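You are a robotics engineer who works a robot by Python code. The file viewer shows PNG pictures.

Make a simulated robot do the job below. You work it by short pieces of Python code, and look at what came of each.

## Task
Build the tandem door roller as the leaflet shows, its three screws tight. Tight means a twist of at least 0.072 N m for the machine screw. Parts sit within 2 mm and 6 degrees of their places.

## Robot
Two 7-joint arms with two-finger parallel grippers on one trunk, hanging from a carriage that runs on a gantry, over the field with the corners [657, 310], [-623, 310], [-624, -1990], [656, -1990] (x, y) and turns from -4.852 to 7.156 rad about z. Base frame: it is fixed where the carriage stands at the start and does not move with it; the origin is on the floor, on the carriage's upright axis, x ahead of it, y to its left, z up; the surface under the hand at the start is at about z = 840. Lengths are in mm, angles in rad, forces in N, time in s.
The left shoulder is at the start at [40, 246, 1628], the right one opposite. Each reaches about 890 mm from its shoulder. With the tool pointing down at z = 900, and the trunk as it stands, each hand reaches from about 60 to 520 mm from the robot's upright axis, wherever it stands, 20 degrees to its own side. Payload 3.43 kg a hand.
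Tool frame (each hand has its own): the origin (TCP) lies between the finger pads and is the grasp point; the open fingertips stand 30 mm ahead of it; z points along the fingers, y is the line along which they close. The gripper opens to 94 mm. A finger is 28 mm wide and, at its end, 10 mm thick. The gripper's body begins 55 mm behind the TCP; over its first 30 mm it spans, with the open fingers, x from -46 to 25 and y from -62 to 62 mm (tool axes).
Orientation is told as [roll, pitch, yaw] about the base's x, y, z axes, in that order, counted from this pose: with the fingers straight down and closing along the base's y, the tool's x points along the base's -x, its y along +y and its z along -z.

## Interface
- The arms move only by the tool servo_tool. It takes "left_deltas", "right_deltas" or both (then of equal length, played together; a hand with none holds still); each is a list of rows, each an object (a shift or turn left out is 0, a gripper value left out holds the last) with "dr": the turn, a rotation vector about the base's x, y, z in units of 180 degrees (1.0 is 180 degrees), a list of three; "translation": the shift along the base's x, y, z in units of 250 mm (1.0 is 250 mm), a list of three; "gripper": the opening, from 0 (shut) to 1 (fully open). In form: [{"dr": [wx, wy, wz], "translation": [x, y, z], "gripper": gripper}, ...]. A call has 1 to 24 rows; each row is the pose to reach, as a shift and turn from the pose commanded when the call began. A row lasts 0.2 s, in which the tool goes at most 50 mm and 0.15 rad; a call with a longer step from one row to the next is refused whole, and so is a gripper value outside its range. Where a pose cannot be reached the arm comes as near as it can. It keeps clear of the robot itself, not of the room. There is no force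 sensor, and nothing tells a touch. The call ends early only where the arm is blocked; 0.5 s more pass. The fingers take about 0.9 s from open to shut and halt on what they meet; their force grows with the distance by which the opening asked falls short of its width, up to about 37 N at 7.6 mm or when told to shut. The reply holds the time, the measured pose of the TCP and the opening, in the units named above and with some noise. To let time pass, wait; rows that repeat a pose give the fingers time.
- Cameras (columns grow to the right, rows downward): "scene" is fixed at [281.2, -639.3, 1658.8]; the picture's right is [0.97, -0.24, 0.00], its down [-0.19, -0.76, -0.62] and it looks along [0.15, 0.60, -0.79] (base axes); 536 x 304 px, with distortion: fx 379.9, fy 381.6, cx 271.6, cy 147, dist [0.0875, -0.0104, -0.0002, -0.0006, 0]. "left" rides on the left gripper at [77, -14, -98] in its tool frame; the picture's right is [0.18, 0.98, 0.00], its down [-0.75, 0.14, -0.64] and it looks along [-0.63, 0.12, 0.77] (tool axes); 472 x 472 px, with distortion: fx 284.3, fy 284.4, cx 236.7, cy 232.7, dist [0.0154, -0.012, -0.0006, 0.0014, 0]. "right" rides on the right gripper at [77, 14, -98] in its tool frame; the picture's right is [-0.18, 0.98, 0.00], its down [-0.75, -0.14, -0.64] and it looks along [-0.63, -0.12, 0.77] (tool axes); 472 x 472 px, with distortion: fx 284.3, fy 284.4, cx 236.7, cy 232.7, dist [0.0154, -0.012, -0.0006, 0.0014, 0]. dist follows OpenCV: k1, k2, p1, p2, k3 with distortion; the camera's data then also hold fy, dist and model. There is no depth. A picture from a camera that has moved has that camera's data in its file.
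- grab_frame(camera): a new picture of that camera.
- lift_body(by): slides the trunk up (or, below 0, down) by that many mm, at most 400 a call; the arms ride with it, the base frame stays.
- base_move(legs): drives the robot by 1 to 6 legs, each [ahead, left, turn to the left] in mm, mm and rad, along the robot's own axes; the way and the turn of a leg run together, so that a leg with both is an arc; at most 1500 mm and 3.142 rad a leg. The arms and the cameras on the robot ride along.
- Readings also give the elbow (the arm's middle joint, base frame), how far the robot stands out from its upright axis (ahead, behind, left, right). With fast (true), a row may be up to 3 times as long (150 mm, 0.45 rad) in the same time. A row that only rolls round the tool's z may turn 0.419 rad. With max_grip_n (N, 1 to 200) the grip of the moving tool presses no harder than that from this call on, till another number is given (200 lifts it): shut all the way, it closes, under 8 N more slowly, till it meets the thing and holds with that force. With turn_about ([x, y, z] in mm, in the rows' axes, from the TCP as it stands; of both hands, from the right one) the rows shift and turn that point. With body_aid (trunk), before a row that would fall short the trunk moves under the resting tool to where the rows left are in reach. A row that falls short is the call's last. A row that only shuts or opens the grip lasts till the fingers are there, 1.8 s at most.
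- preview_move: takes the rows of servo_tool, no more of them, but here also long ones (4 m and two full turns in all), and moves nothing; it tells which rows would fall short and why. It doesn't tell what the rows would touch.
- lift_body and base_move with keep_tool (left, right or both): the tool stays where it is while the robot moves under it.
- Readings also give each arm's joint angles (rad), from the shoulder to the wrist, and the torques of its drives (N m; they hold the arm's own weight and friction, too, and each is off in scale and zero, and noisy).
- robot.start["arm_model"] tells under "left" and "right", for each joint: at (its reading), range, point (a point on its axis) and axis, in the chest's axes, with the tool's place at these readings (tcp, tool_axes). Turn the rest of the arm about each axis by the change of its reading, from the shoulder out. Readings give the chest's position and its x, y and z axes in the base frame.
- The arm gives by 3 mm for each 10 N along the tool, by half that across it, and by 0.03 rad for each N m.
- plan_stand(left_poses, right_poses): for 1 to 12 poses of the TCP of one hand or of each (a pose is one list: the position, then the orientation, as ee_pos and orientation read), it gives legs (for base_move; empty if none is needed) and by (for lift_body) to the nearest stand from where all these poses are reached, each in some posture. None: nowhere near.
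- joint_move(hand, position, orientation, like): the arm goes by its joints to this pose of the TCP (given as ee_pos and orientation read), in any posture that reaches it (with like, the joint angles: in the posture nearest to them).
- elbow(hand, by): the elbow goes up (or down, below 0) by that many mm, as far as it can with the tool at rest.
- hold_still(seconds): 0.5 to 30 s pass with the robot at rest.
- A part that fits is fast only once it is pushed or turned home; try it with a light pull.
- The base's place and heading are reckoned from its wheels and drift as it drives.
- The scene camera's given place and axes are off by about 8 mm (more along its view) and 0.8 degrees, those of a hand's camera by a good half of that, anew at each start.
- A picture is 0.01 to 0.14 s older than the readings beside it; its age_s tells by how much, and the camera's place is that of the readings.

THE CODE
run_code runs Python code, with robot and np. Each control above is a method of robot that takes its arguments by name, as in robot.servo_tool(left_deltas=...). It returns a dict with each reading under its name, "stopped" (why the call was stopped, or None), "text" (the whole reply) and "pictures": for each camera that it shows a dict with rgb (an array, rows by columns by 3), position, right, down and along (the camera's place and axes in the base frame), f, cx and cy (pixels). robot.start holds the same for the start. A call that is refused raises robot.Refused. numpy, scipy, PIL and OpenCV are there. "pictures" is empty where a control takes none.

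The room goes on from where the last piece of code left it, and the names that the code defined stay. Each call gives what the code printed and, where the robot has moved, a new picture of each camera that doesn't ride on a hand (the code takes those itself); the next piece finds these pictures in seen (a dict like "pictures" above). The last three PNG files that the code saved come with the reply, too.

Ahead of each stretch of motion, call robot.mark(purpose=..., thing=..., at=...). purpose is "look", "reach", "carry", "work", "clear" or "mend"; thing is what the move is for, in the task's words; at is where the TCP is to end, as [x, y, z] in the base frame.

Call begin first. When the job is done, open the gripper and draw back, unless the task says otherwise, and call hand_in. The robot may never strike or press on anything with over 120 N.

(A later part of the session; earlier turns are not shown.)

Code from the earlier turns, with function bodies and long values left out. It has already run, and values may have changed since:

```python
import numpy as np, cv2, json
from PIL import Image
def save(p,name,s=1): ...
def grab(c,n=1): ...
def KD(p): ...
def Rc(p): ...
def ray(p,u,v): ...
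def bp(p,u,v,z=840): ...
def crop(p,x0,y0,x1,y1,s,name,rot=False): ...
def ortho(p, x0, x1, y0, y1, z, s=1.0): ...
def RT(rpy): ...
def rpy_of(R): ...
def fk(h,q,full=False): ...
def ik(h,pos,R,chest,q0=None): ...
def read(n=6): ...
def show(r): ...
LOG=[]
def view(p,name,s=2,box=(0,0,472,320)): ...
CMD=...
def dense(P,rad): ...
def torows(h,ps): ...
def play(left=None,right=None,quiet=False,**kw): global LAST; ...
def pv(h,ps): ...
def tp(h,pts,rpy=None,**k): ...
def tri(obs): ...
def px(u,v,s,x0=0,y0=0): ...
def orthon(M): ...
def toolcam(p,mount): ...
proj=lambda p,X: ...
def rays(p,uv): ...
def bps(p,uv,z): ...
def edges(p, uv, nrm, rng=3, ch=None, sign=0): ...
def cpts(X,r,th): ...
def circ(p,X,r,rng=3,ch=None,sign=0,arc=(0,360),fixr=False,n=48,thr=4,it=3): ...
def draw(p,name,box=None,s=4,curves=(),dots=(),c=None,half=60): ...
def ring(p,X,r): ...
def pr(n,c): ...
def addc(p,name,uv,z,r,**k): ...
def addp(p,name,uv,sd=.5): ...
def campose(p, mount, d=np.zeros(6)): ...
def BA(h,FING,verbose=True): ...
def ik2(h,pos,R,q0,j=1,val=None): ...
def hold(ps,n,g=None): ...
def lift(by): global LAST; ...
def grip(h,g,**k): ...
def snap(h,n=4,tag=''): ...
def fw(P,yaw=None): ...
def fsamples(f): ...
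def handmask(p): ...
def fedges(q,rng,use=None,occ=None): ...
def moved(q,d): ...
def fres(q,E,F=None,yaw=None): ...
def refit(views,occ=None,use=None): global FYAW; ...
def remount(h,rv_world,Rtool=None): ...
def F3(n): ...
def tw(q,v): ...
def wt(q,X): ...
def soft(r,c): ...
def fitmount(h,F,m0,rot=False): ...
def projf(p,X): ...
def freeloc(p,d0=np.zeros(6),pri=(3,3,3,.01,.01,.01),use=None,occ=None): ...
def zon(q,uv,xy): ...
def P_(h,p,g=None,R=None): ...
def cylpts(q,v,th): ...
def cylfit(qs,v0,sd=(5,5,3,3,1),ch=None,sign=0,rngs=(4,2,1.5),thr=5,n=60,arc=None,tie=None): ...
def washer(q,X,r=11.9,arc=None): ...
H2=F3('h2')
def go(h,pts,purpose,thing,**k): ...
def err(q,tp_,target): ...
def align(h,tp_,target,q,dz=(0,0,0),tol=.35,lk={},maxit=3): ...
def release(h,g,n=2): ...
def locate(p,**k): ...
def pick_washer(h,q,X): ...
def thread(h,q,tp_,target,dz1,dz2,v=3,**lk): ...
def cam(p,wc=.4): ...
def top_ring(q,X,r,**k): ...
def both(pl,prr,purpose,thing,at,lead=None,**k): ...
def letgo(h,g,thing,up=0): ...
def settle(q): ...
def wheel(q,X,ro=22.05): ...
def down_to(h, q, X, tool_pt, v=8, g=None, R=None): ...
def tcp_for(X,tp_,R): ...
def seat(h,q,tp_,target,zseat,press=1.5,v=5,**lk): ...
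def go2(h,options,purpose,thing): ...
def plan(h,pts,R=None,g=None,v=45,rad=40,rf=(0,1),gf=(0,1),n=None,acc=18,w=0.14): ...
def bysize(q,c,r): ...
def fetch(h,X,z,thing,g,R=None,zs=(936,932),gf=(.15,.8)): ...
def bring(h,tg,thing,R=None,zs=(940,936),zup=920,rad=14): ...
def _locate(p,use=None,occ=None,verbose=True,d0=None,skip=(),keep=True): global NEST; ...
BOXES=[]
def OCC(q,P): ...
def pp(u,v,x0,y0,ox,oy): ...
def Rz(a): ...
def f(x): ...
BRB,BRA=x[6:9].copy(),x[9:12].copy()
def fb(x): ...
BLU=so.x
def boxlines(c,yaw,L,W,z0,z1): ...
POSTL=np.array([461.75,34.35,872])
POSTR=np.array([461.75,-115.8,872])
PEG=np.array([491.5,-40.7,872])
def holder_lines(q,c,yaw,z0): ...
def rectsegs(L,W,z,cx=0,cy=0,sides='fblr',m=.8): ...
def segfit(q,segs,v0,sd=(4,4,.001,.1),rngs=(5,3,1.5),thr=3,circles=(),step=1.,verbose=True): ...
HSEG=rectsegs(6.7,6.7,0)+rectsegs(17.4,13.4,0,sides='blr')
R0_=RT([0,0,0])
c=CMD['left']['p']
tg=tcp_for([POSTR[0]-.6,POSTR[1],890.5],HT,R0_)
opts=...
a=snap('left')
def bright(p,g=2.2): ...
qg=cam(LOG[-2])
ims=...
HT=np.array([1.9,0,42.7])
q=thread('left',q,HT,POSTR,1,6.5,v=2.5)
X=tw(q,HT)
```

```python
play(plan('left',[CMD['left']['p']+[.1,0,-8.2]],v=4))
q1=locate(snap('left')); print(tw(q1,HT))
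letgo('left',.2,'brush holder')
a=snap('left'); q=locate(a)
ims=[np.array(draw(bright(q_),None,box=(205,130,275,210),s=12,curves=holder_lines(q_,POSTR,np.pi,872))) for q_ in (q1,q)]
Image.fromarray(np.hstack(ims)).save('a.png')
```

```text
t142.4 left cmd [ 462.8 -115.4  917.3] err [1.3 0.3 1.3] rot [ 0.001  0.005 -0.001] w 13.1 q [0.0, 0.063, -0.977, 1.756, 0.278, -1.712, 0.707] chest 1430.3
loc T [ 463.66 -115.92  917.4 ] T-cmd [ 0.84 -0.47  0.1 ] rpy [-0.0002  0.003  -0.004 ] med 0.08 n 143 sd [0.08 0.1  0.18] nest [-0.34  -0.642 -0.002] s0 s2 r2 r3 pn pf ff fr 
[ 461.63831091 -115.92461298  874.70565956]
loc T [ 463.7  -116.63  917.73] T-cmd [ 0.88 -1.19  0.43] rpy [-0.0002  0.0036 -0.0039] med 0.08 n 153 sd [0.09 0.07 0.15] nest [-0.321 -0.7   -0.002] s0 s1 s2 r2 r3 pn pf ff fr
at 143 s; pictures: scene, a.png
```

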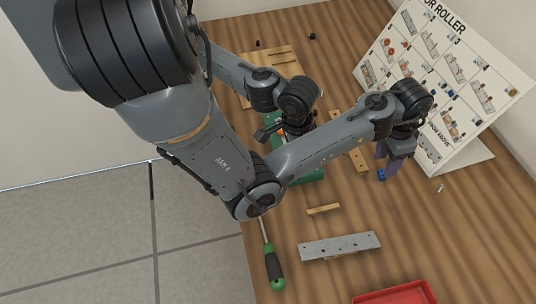

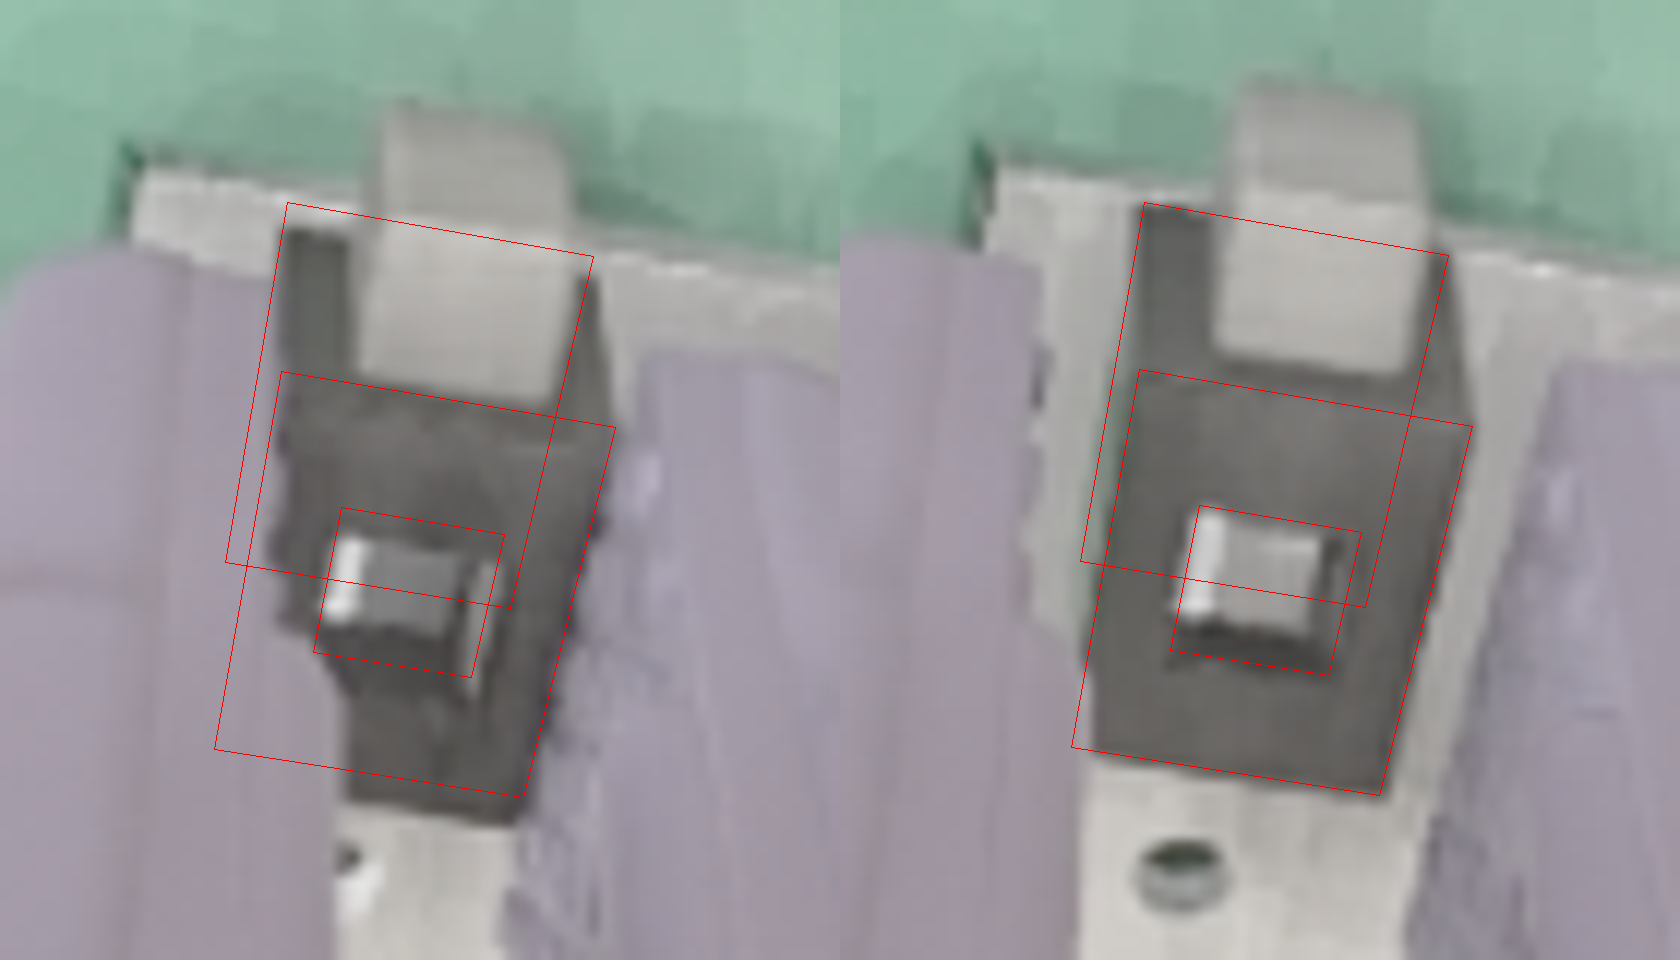

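```python
BOXES.append((445,472,-124,-108,872,889))
c=CMD['left']['p']
pl=plan('left',[[c[0],c[1],937],[520,50,935],[BRA[0],BRA[1],925],[BRA[0],BRA[1],896]],R=RT([0,0,BRA[2]-np.pi]),rf=(.6,.9),rad=14,g=.25)
prr=plan('right',[[BLU[3]+.5,BLU[4],910],[BLU[3]+.5,BLU[4],892]],R=RT([0,0,BLU[5]]),rf=(0,.6),g=.38,v=15,rad=5)
both(pl,prr,'reach','blue block',[BLU[3],BLU[4],892],lead='left')
a=snap('left'); qa=cam(a); b=snap('right'); qb=cam(b); PHA=a
va,e=segfit(qa,HSEG,[BRA[0],BRA[1],855,BRA[2]])
draw(bright(qa,1.5),'a.png',c=projf(qa,va[:3])[0],s=10,half=50,curves=holder_lines(qa,va,va[3],838.7),dots=[(e,'cyan')])
BSEG=rectsegs(14,26,0); BCIR=[(0,-7,0,2.35),(0,7,0,2.35)]
vb,e=segfit(qb,BSEG,[BLU[3],BLU[4],854.5,BLU[5]],circles=BCIR)
def blue_lines(q,c,yaw,z0): return [(projf(q,l),'red') for l in boxlines(c,yaw,14,26,z0,z0+16)[:2]]+[(ring(q,np.array([c[0],c[1],z0+16])+Rz(yaw)@[0,s*7,0],2.35),'red') for s in (-1,1)]
draw(qb,'b.png',c=projf(qb,vb[:3])[0],s=10,half=50,curves=blue_lines(qb,vb,vb[3],838.5),dots=[(e,'cyan')])
```

```text
t147.0 left cmd [678.4 405.9 896. ] err [-0.8  1.7  0. ] rot [ 0.001 -0.001 -0.001] w 23.1 q [0.304, 0.157, 0.459, 1.216, -0.042, -1.557, -0.668] chest 1430.3
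t147.0 right cmd [ 670.5 -186.1  892. ] err [-0.9  0.2  0.9] rot [-0.004 -0.002  0.005] w 35.1 q [0.201, -0.059, -0.328, 1.386, 0.197, -1.593, 0.298] chest 1430.3
fit [679.187 405.36  855.      2.929] sd [0.036 0.036 0.001 0.008] med 0.23 60 in tool [-1.37 -0.77 40.66] yaw-tool 3.16
fit [ 6.69621e+02 -1.86212e+02  8.54500e+02 -1.74000e-01] sd [0.024 0.028 0.001 0.003] med 0.21 112 in tool [ 0.26 -0.48 37.8 ] yaw-tool -0.006
at 147 s; pictures: scene, a.png, b.png
```

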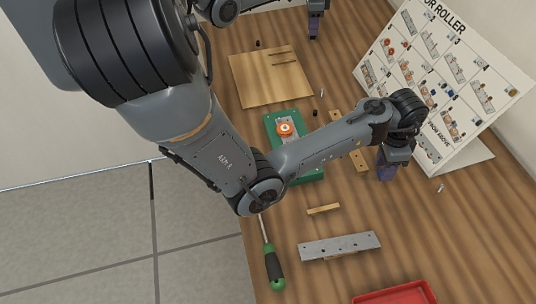

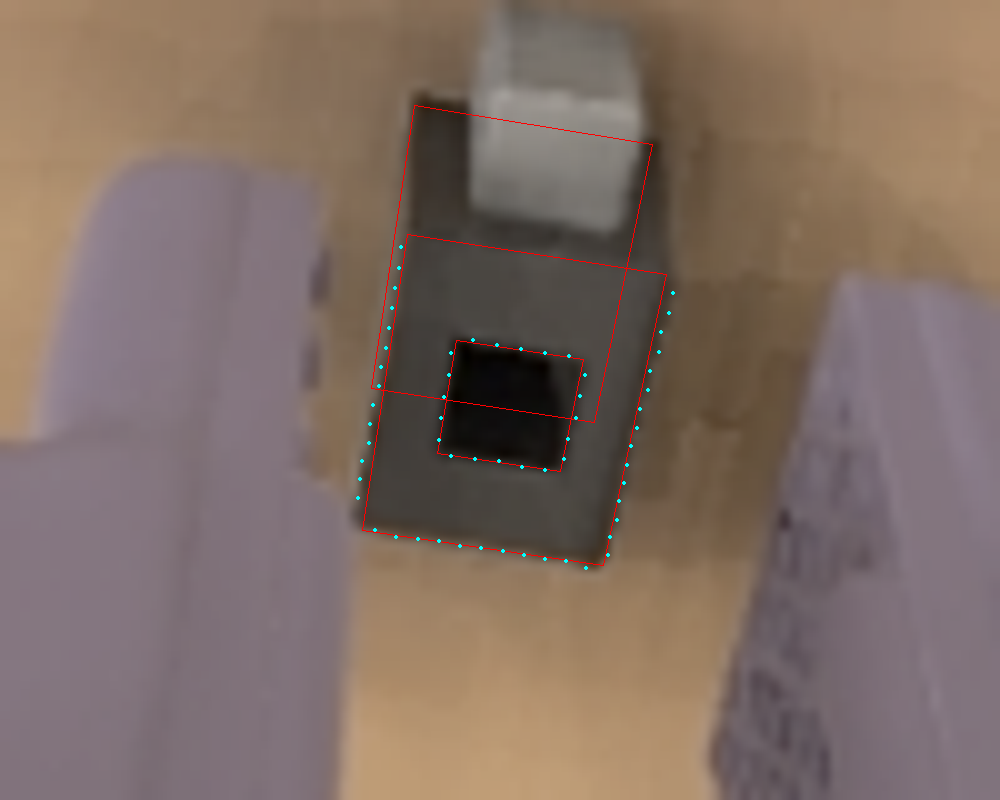

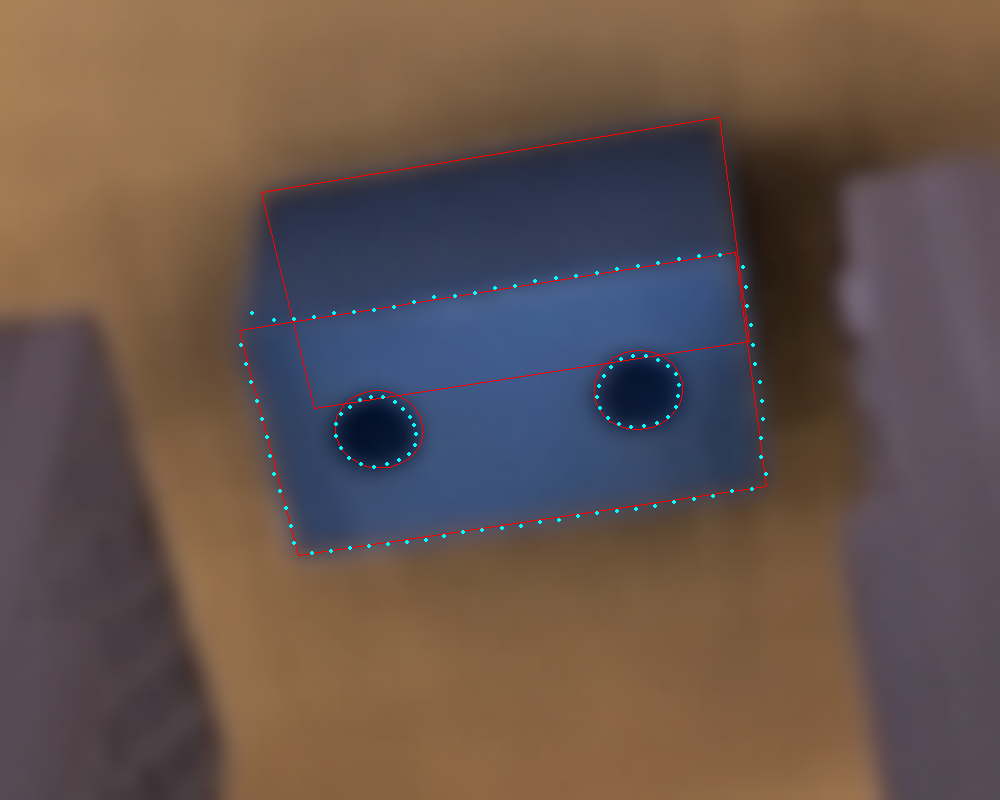

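```python
def down_plan(h,q,X,tool_pt,v=8,g=None,R=None):
    Rn=CMD[h]['R'] if R is None else R
    d=np.array(X)-Rn@np.array(tool_pt,float)-q['T']; c0=CMD[h]['p']
    return plan(h,[c0+[d[0],d[1],d[2]*.5],c0+d],v=v,rad=3,g=g,R=R,rf=(0,.5),gf=(0,.5))
play(down_plan('left',qa,va[:3],[1,0,24.5],R=RT([0,0,va[3]-np.pi]),g=.22),down_plan('right',qb,vb[:3],[1,0,24.3],R=RT([0,0,vb[3]]),g=.35))
qa=cam(snap('left')); qb=cam(snap('right'))
va,e=segfit(qa,HSEG,[*tw(qa,[1,0,24.5])[:2],855,va[3]]); vb,e=segfit(qb,BSEG,[*tw(qb,[1,0,24.3])[:2],854.5,vb[3]],circles=BCIR)
HT0=wt(qa,va[:3]); BT0=wt(qb,vb[:3])
play(release('left',0,1),release('right',0,1),max_grip_n=20)
qa1=cam(snap('left')); qb1=cam(snap('right'))
vb1,e=segfit(qb1,rectsegs(14,26,0,sides='fb',m=3),vb,circles=BCIR)
cl,cr=CMD['left']['p'],CMD['right']['p']
tg=tcp_for([PEG[0]-.8,PEG[1]-.8,891],[BT0[0],0,BT0[2]+16],R0_)
prr=plan('right',[[cr[0],cr[1],936],[tg[0]+50,tg[1]-40,942],[tg[0],tg[1],940],tg],R=R0_,rf=(.2,.8),rad=18)
pl=plan('left',[[cl[0],cl[1],925],[540,230,930]],R=R0_,rf=(.2,1),rad=25)
both(pl,prr,'carry','blue block',tg)
b=snap('right'); q=locate(b); qa2=cam(snap('left'))
BTP=np.array([BT0[0],0,BT0[2]]); vb2,e=segfit(q,rectsegs(14,26,0,sides='fb',m=3),[*tw(q,BTP),0],circles=BCIR)
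draw(q,'a.png',c=projf(q,vb2[:3])[0],s=10,half=60,curves=blue_lines(q,vb2,vb2[3],vb2[2]-16)+[(ring(q,PEG+[0,s*7,z],r),'yellow') for s in (-1,1) for z,r in ((0,2),(14,1.2))],dots=[(e,'cyan')])
HT=np.array([HT0[0],0,HT0[2]+16.3])
ims=[np.array(draw(bright(q_),None,box=(205,130,275,210),s=12,curves=holder_lines(q_,tw(q_,HT),rpy_of(q_['RT'])[2]+np.pi,tw(q_,HT)[2]))) for q_ in (qa1,qa2)]
Image.fromarray(np.hstack(ims)).save('b.png')
```

```text
t148.5 left cmd [680.6 404.7 879.8] err [ 0.3  1.1 -0.4] rot [-0.001  0.001  0.006] w 20.0 q [0.318, 0.161, 0.452, 1.154, -0.03, -1.51, -0.651] chest 1430.3
t148.5 right cmd [ 671.2 -186.9  878.5] err [1.  0.3 1.4] rot [-0.004 -0.002 -0.003] w 33.2 q [0.202, -0.065, -0.318, 1.346, 0.197, -1.557, 0.298] chest 1430.3
fit [679.397 405.231 855.      2.949] sd [0.038 0.032 0.001 0.006] med 0.19 51 in tool [ 1.44 -0.44 24.27] yaw-tool 3.155
fit [ 6.70025e+02 -1.84931e+02  8.54500e+02 -1.76000e-01] sd [0.021 0.026 0.001 0.003] med 0.18 107 in tool [ 1.82  1.12 24.46] yaw-tool -0.0
t149.6 left cmd [680.6 404.7 879.8] err [ 0.3  1.  -0.5] rot [-0.001  0.001  0.006] w 13.4 q [0.318, 0.161, 0.452, 1.154, -0.03, -1.51, -0.651] chest 1430.3
t149.6 right cmd [ 671.2 -186.9  878.5] err [1.  0.3 1.5] rot [-0.004 -0.002 -0.003] w 25.4 q [0.202, -0.065, -0.318, 1.346, 0.197, -1.557, 0.298] chest 1430.3
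fit [ 6.69753e+02 -1.86410e+02  8.54500e+02 -1.77000e-01] sd [0.024 0.042 0.001 0.004] med 0.17 78 in tool [ 1.84 -0.36 24.52] yaw-tool -0.001
t151.9 left cmd [540. 230. 930.] err [ 0.6 -0.7 -0.4] rot [0.001 0.003 0.003] w 13.4 q [-0.229, -0.007, 0.12, 1.958, 0.12, -1.735, -0.23] chest 1430.3
t151.9 right cmd [492.5 -41.5 931.5] err [-0.2  2.2  2.5] rot [ 0.001  0.001 -0.003] w 25.4 q [0.017, 0.051, -0.897, 1.777, 0.258, -1.752, 0.639] chest 1430.3
loc T [493.   -40.72 933.66] T-cmd [0.48 0.78 2.21] rpy [ 0.0023  0.001  -0.0041] med 0.12 n 248 sd [0.07 0.09 0.03] nest [-0.297 -0.654 -0.002] s0 s1 s2 r1 r2 r3 r4 pn pf pl pr ff fl fr 
fit [ 4.91619e+02 -4.01000e+01  9.09208e+02  4.00000e-03] sd [0.036 0.053 0.001 0.005] med 0.41 69 in tool [ 1.36  0.56 24.46] yaw-tool 0.008
at 152 s; pictures: scene, a.png, b.png
```

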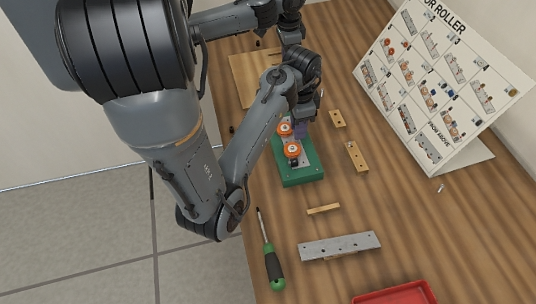

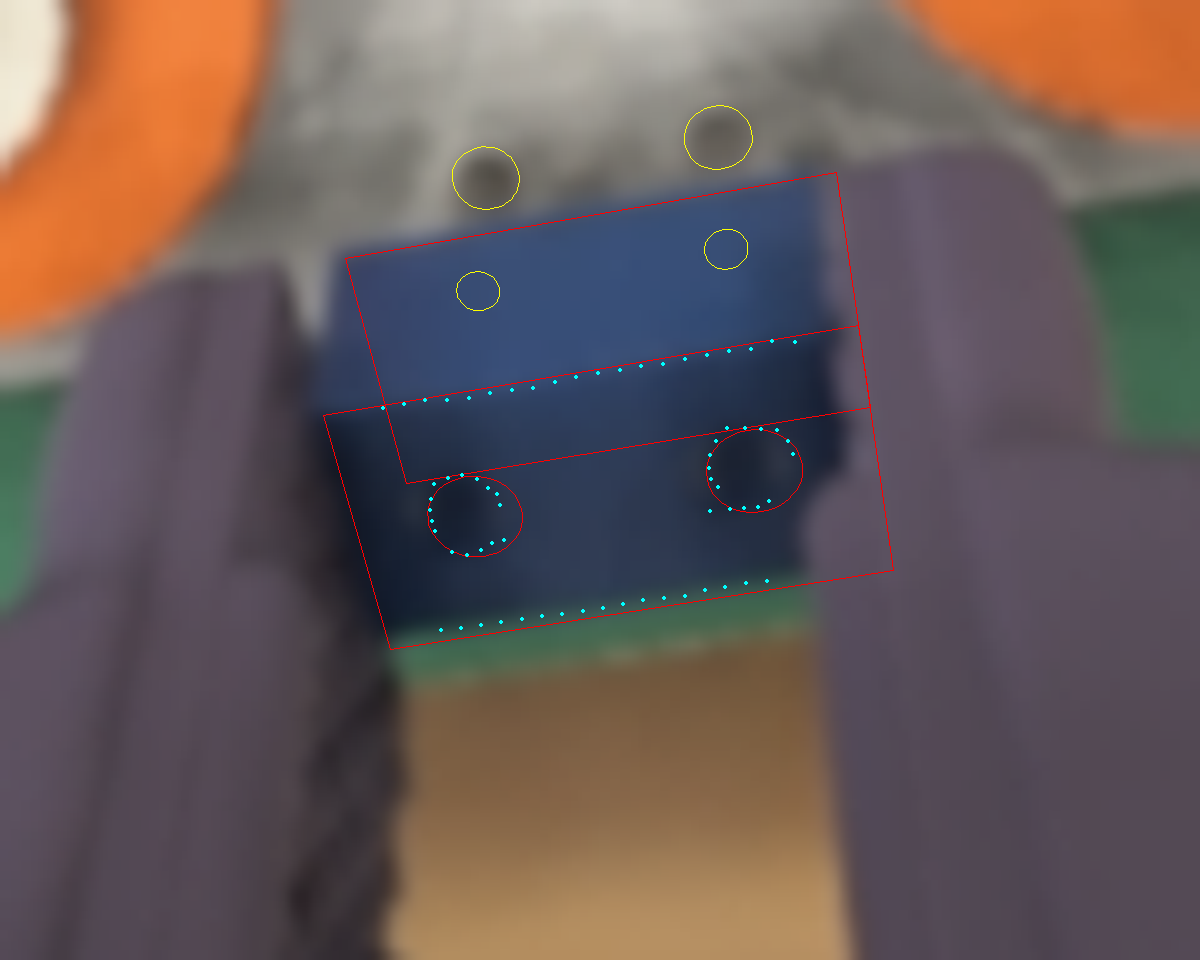

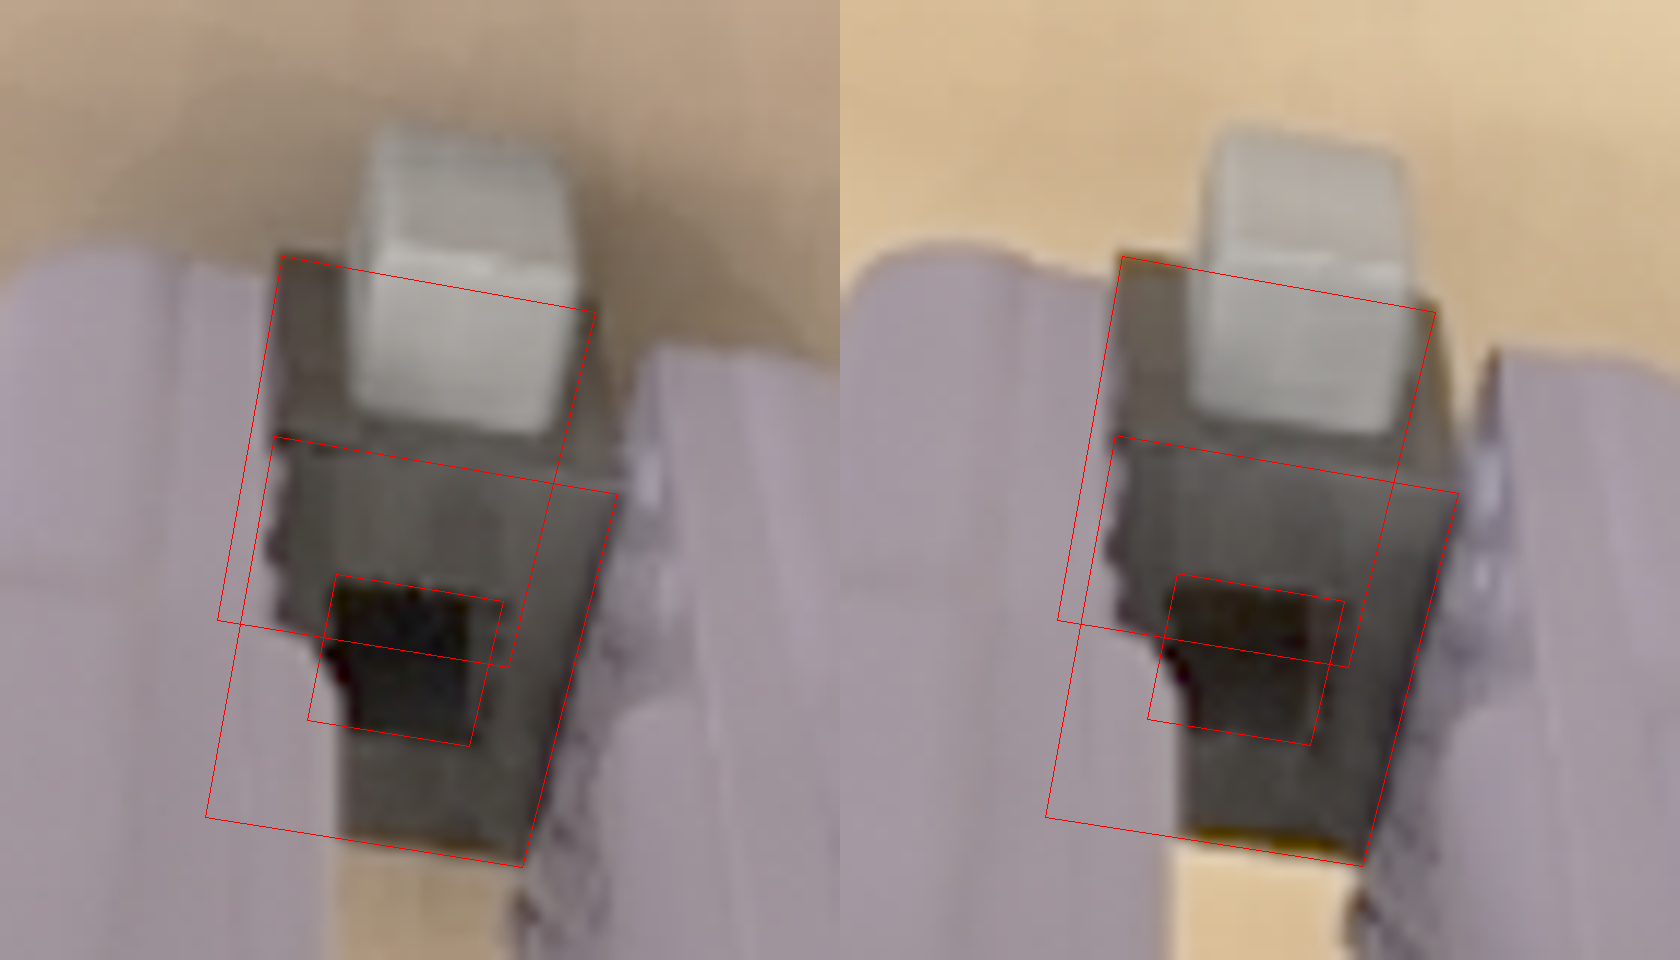

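```python
BTP=np.array([1.75,-.2,40.5])
q=thread('right',q,BTP,PEG,4,10.5,v=3)
X=tw(q,BTP); draw(q,'a.png',c=projf(q,X+[0,0,16])[0],s=10,half=60,curves=blue_lines(q,X,0,X[2])+[(ring(q,PEG+[0,s*7,z],r),'yellow') for s in (-1,1) for z,r in ((0,2),(14,1.2))])
```

```text
t153.1 right cmd [492.8 -41.4 921. ] err [-0.7  0.8  1.1] rot [ 0.001  0.001 -0.003] w 25.4 q [0.009, 0.047, -0.888, 1.747, 0.257, -1.719, 0.63] chest 1430.3
loc T [493.52 -40.72 922.1 ] T-cmd [0.71 0.66 1.15] rpy [ 0.0023  0.0019 -0.0021] med 0.11 n 232 sd [0.06 0.08 0.03] nest [-0.362 -0.27   0.   ] s0 s1 s2 r1 r2 r3 r4 pn pf pl pr ff fl fr 
  part at [491.69 -40.82 881.61] to go [-0.19  0.12]
at 153 s; pictures: scene, a.png
```

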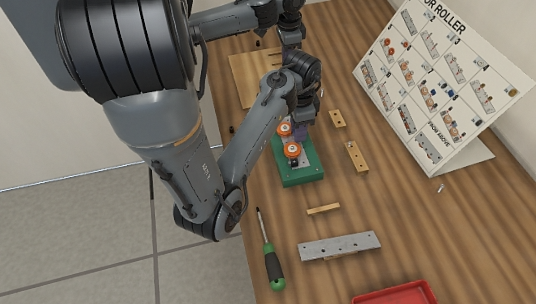

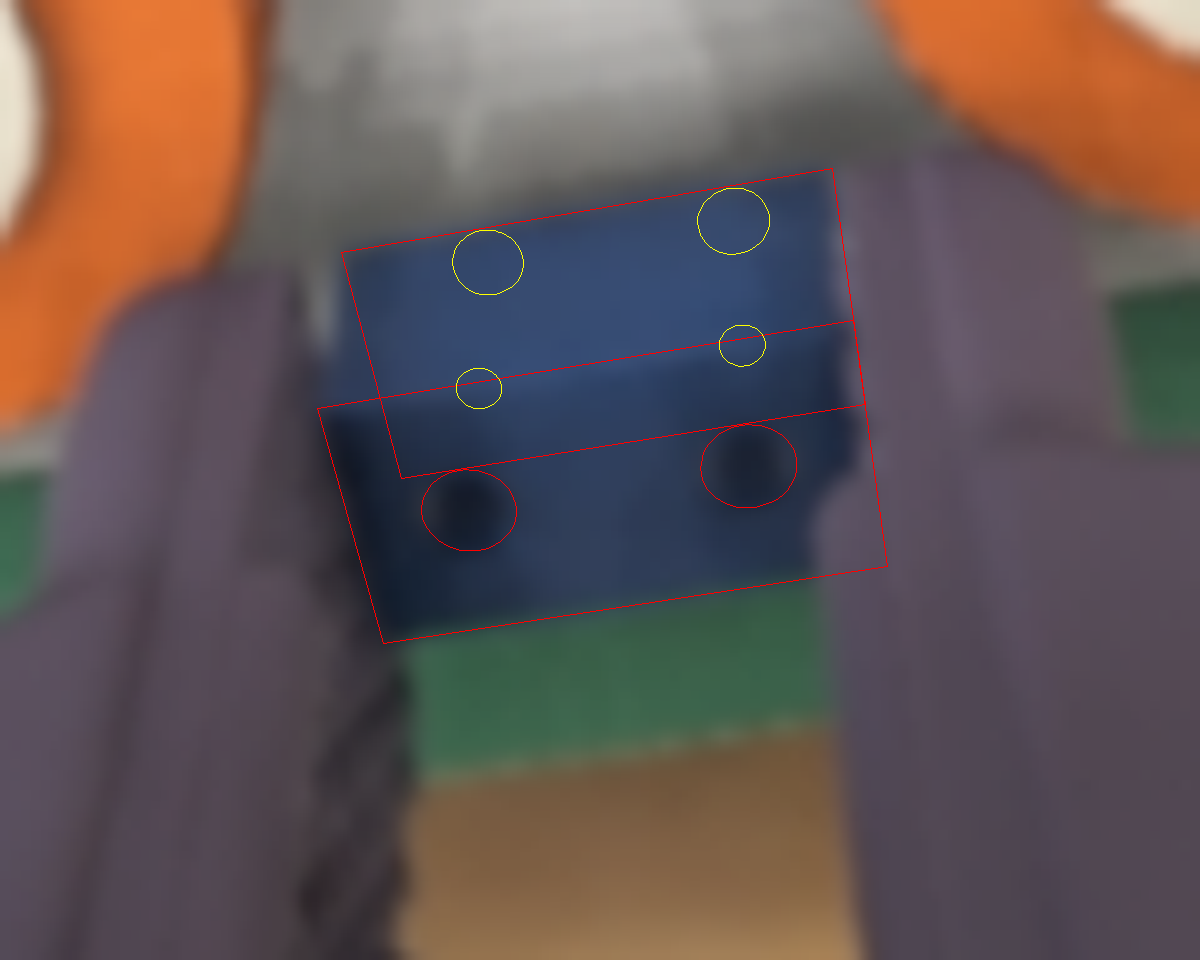

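```python
play(None,plan('right',[CMD['right']['p']+[-.1,0,-4.4]],v=4))
q1=locate(snap('right')); print(tw(q1,BTP))
letgo('right',.34,'blue block')
q=locate(snap('right'))
ims=[np.array(draw(bright(q_,1.5),None,box=(195,135,285,225),s=9,curves=blue_lines(q_,PEG,0,872))) for q_ in (q1,q)]
Image.fromarray(np.hstack(ims)).save('a.png')
```

```text
t153.8 right cmd [492.7 -41.4 916.6] err [-0.   0.3  1.8] rot [ 0.001  0.002 -0.001] w 25.4 q [0.007, 0.044, -0.885, 1.735, 0.257, -1.709, 0.628] chest 1430.4
loc T [493.87 -40.65 917.67] T-cmd [1.16 0.73 1.11] rpy [ 0.0007  0.0032 -0.0022] med 0.13 n 221 sd [0.06 0.07 0.04] nest [-0.402 -0.2    0.001] s0 s1 s2 r1 r2 r3 r4 pn pf pl pr ff fl fr 
[491.98963904 -40.82346882 877.17211264]
loc T [494.59 -40.5  917.48] T-cmd [1.88 0.89 0.93] rpy [ 0.0012  0.0038 -0.0006] med 0.11 n 221 sd [0.05 0.07 0.03] nest [-0.277 -0.187  0.002] s0 s1 s2 r1 r2 r3 r4 pn pf pl pr ff fl fr
at 155 s; pictures: scene, a.png
```

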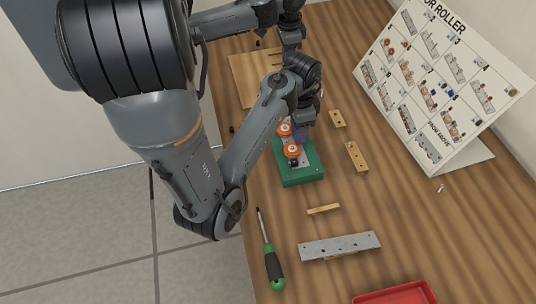

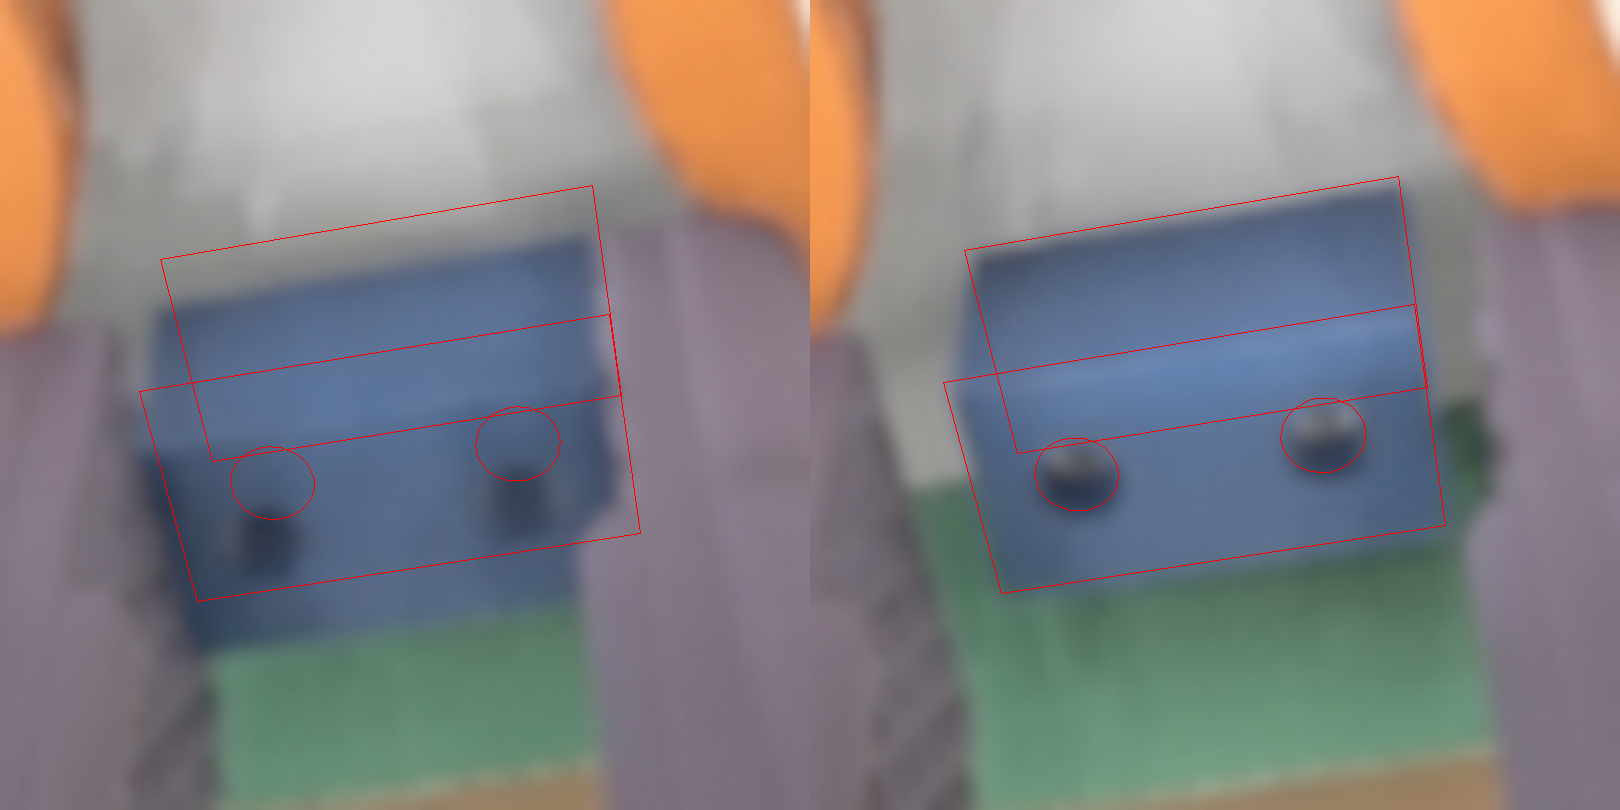

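```python
BOXES.append((483,500,-55,-26,872,889))
HT=np.array([1.6,0,40.7]); tg=tcp_for([POSTL[0]-.8,POSTL[1]+.4,890.5],HT,R0_); cr=CMD['right']['p']
prr=plan('right',[[cr[0],cr[1],938],[490,-335,932]],rad=14,g=.8,gf=(.2,1))
pl=plan('left',[[tg[0]+5,tg[1]+30,938],[tg[0],tg[1],937],tg],rad=10)
pl=[dict(CMD['left'])]*3+pl
both(pl,prr,'carry','brush holder',tg)
a=snap('left'); q=locate(a); print(err(q,HT,POSTL)); PCV=snap('right')
X=tw(q,HT); draw(q,'a.png',s=4,curves=holder_lines(q,X,np.pi,X[2])+blue_lines(q,PEG,0,872),dots=[(e,'red') for n,i,e,nr in q['E']]); view(PCV,'b.png',4)
```

```text
t158.0 left cmd [462.6  34.8 931.2] err [ 0.6 -1.4 -0.9] rot [-0.001  0.003  0.003] w 13.4 q [-0.283, 0.218, -0.578, 2.063, 0.157, -1.712, 0.464] chest 1430.3
t158.0 right cmd [ 490. -335.  932.] err [-0.8  1.   0.3] rot [0.002 0.004 0.004] w 75.1 q [-0.384, 0.042, -0.021, 2.089, 0.225, -1.71, -0.197] chest 1430.3
loc T [463.54  34.43 930.13] T-cmd [ 0.99 -0.32 -1.07] rpy [0.0005 0.0017 0.0017] med 0.06 n 102 sd [0.09 0.14 0.19] nest [-0.145 -0.101  0.001] s0 r1 pn pf ff fl 
(array([-0.12529723, -0.09637339]), array([461.87529723,  34.44637339, 889.43659337]))
at 158 s; pictures: scene, a.png, b.png
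```

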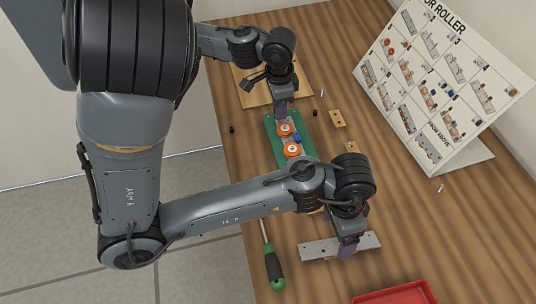

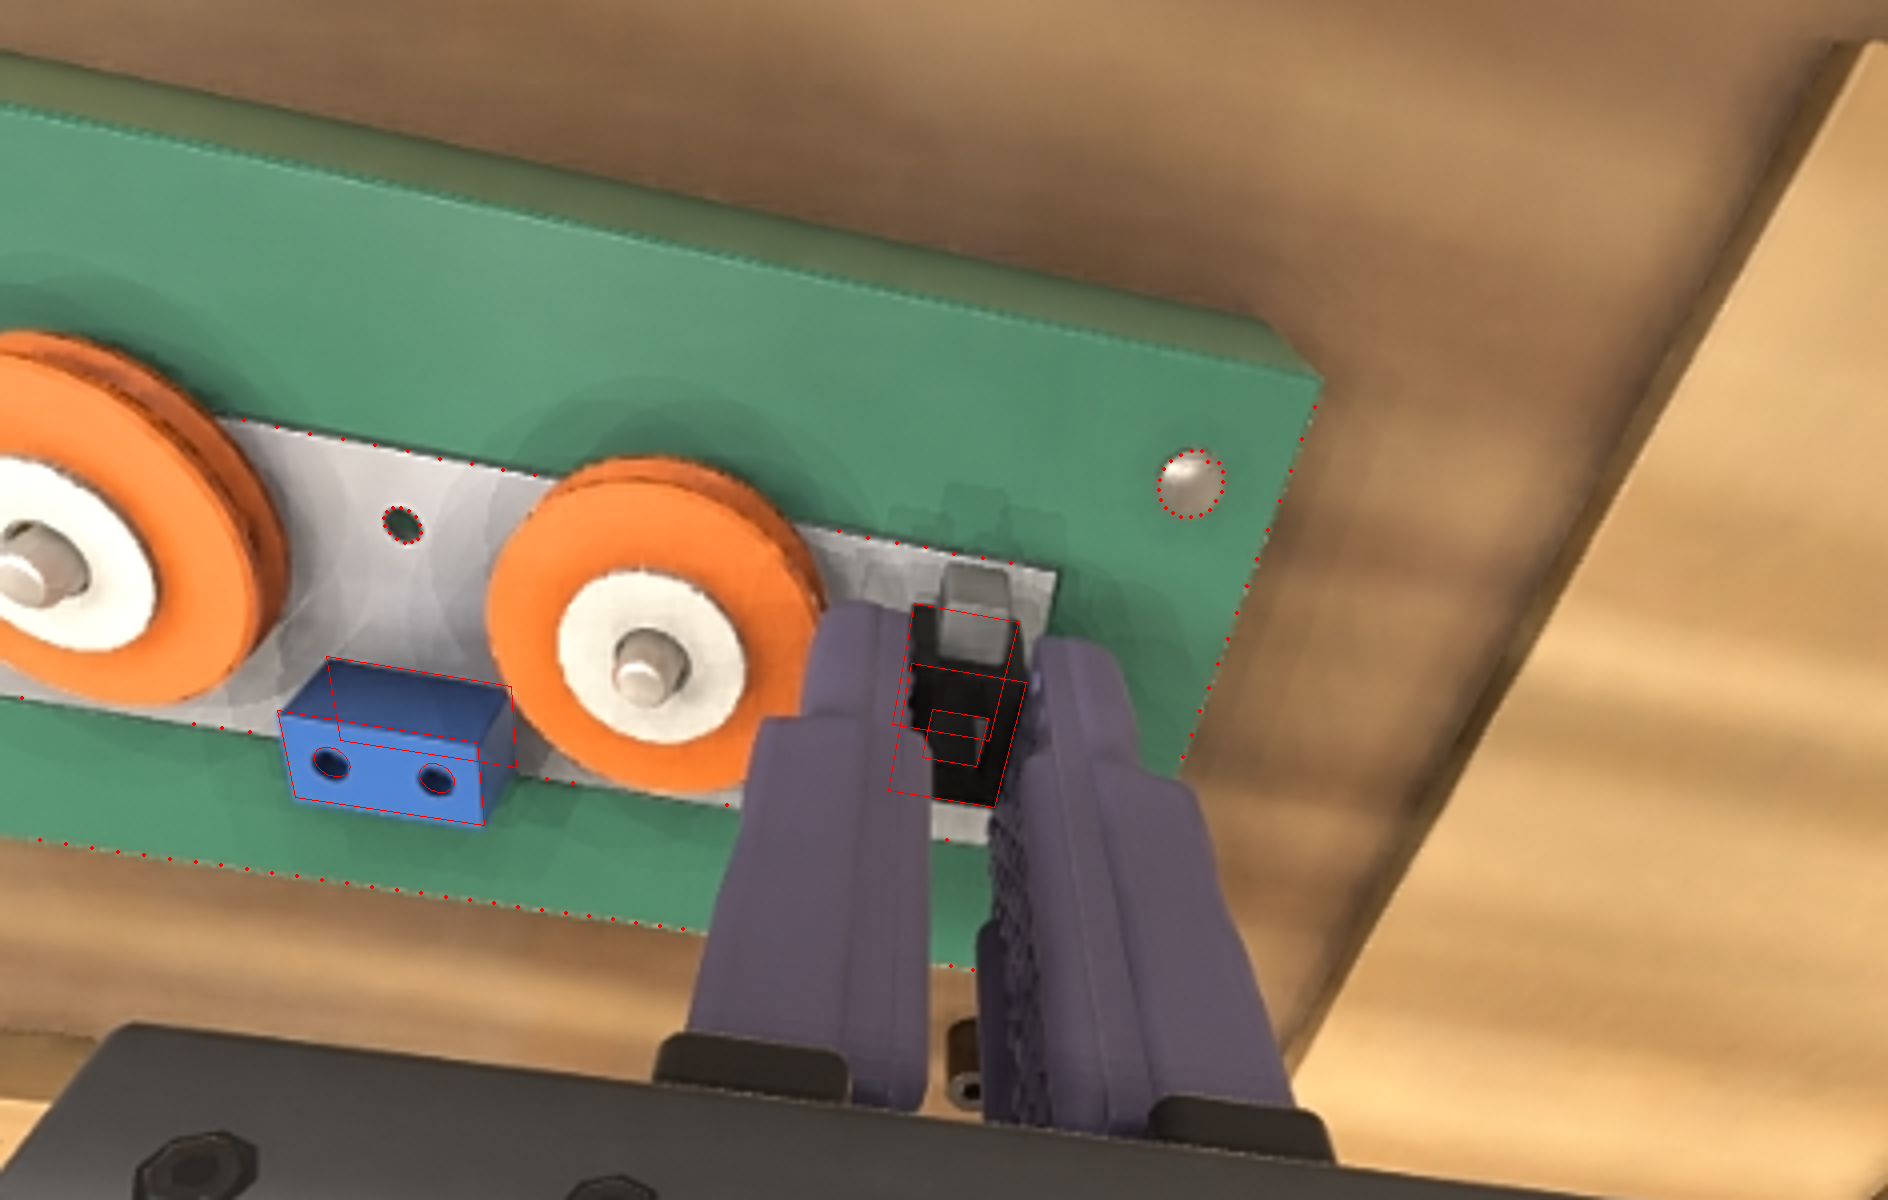

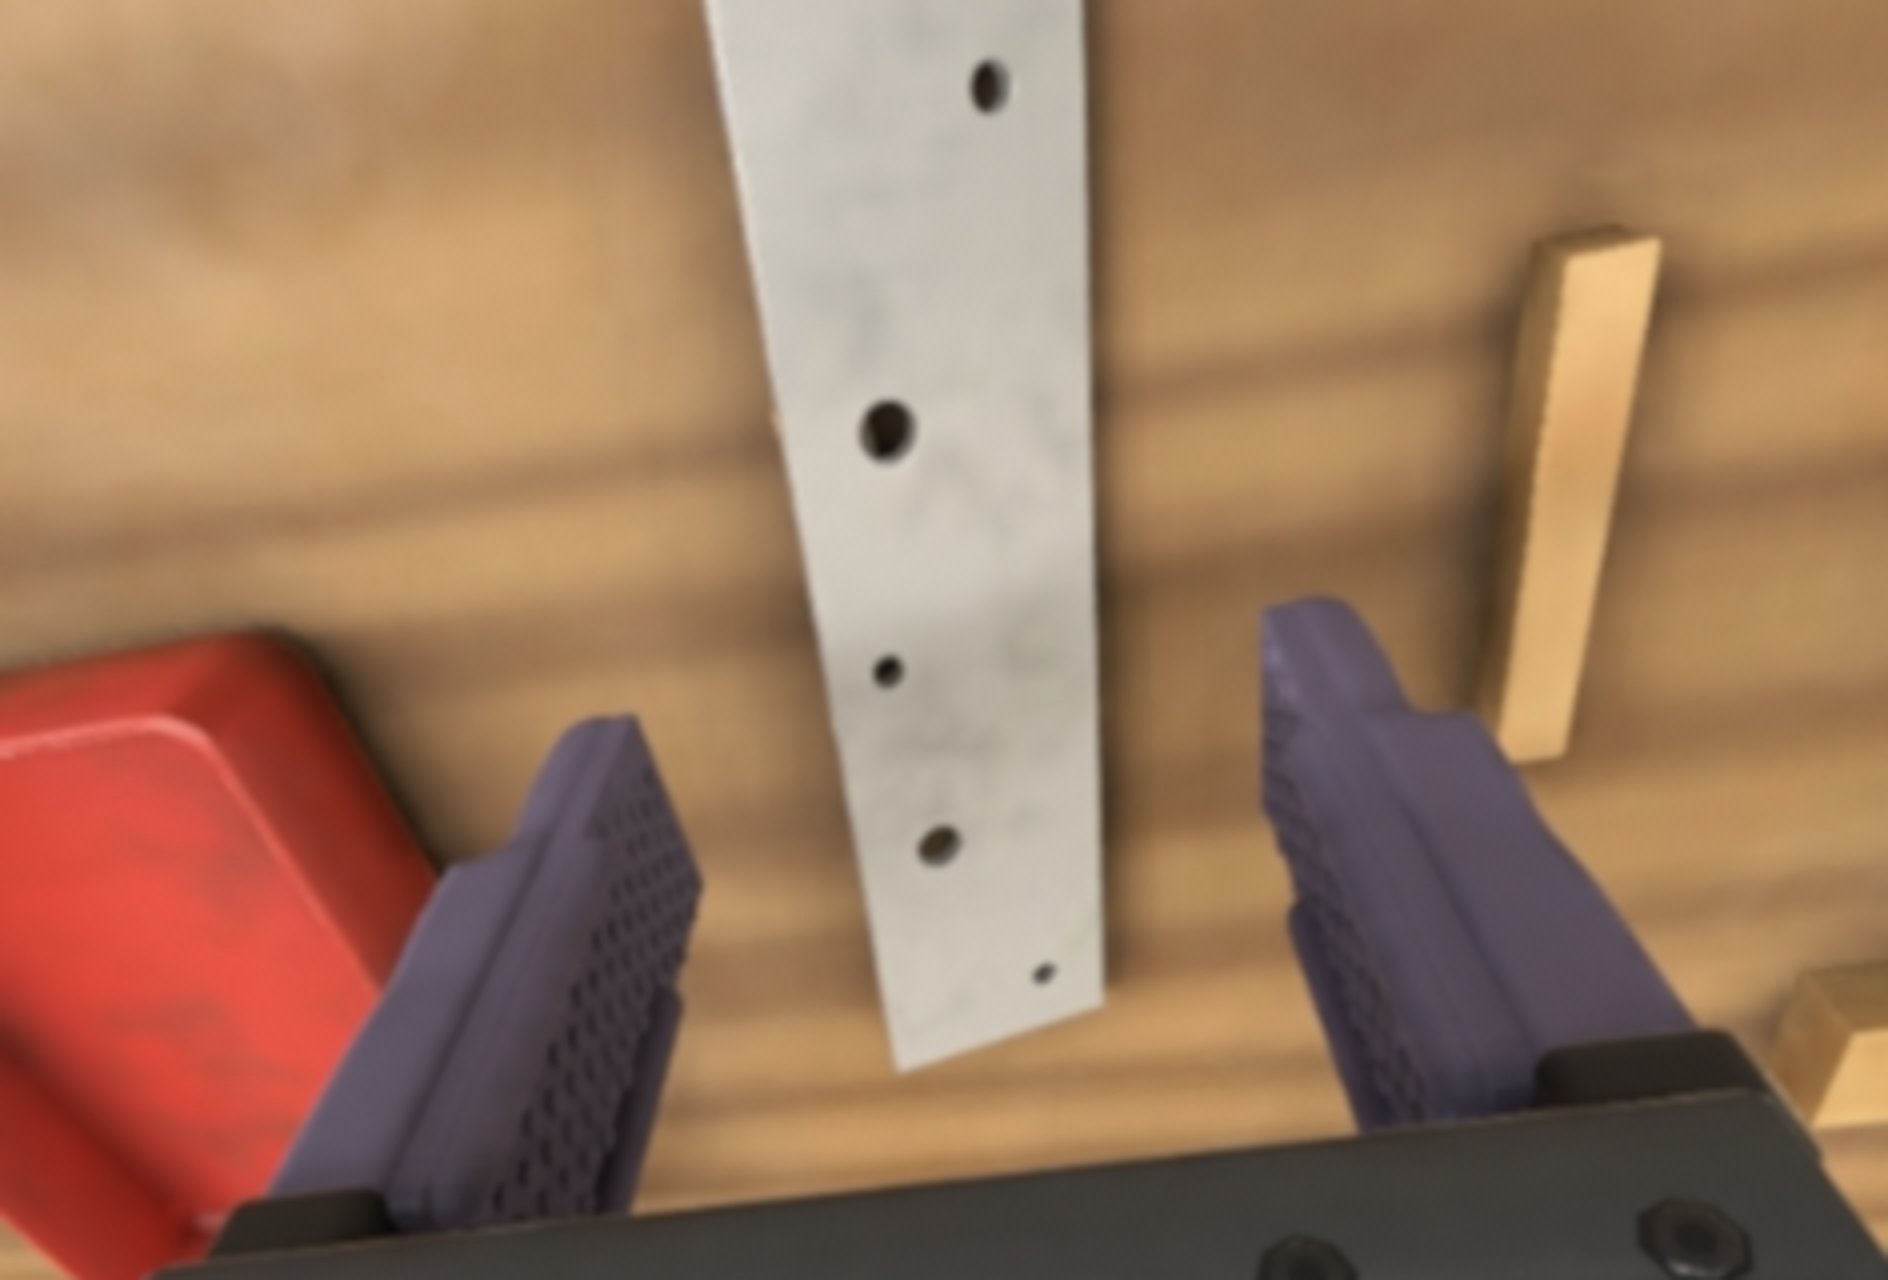

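```python
q=thread('left',q,HT,POSTL,1,7.5,v=2.5)
X=tw(q,HT)
if X[2]<883.3:
    play(plan('left',[CMD['left']['p']+[*err(q,HT,POSTL)[0]*.5,917.5-q['T'][2]]],v=4))
    q1=locate(snap('left')); print(tw(q1,HT))
    letgo('left',.2,'brush holder')
    q=locate(snap('left'))
    ims=[np.array(draw(bright(q_),None,box=(205,130,275,210),s=12,curves=holder_lines(q_,POSTL,np.pi,872))) for q_ in (q1,q)]
    Image.fromarray(np.hstack(ims)).save('a.png')
else: draw(bright(q),'a.png',box=(205,130,275,210),s=12,curves=holder_lines(q,X,np.pi,X[2]))
```

```text
t159.0 left cmd [462.4  34.7 923.7] err [-1.2  0.2  1.6] rot [0.001 0.003 0.003] w 13.4 q [-0.286, 0.216, -0.576, 2.047, 0.157, -1.695, 0.461] chest 1430.3
loc T [463.25  34.59 924.19] T-cmd [ 0.82 -0.07  0.49] rpy [0.0019 0.0021 0.0011] med 0.06 n 97 sd [0.09 0.13 0.19] nest [-0.123 -0.051  0.   ] s0 r1 pn pf ff fl 
  part at [461.56  34.66 883.49] to go [ 0.19 -0.31]
at 159 s; pictures: scene, a.png
```

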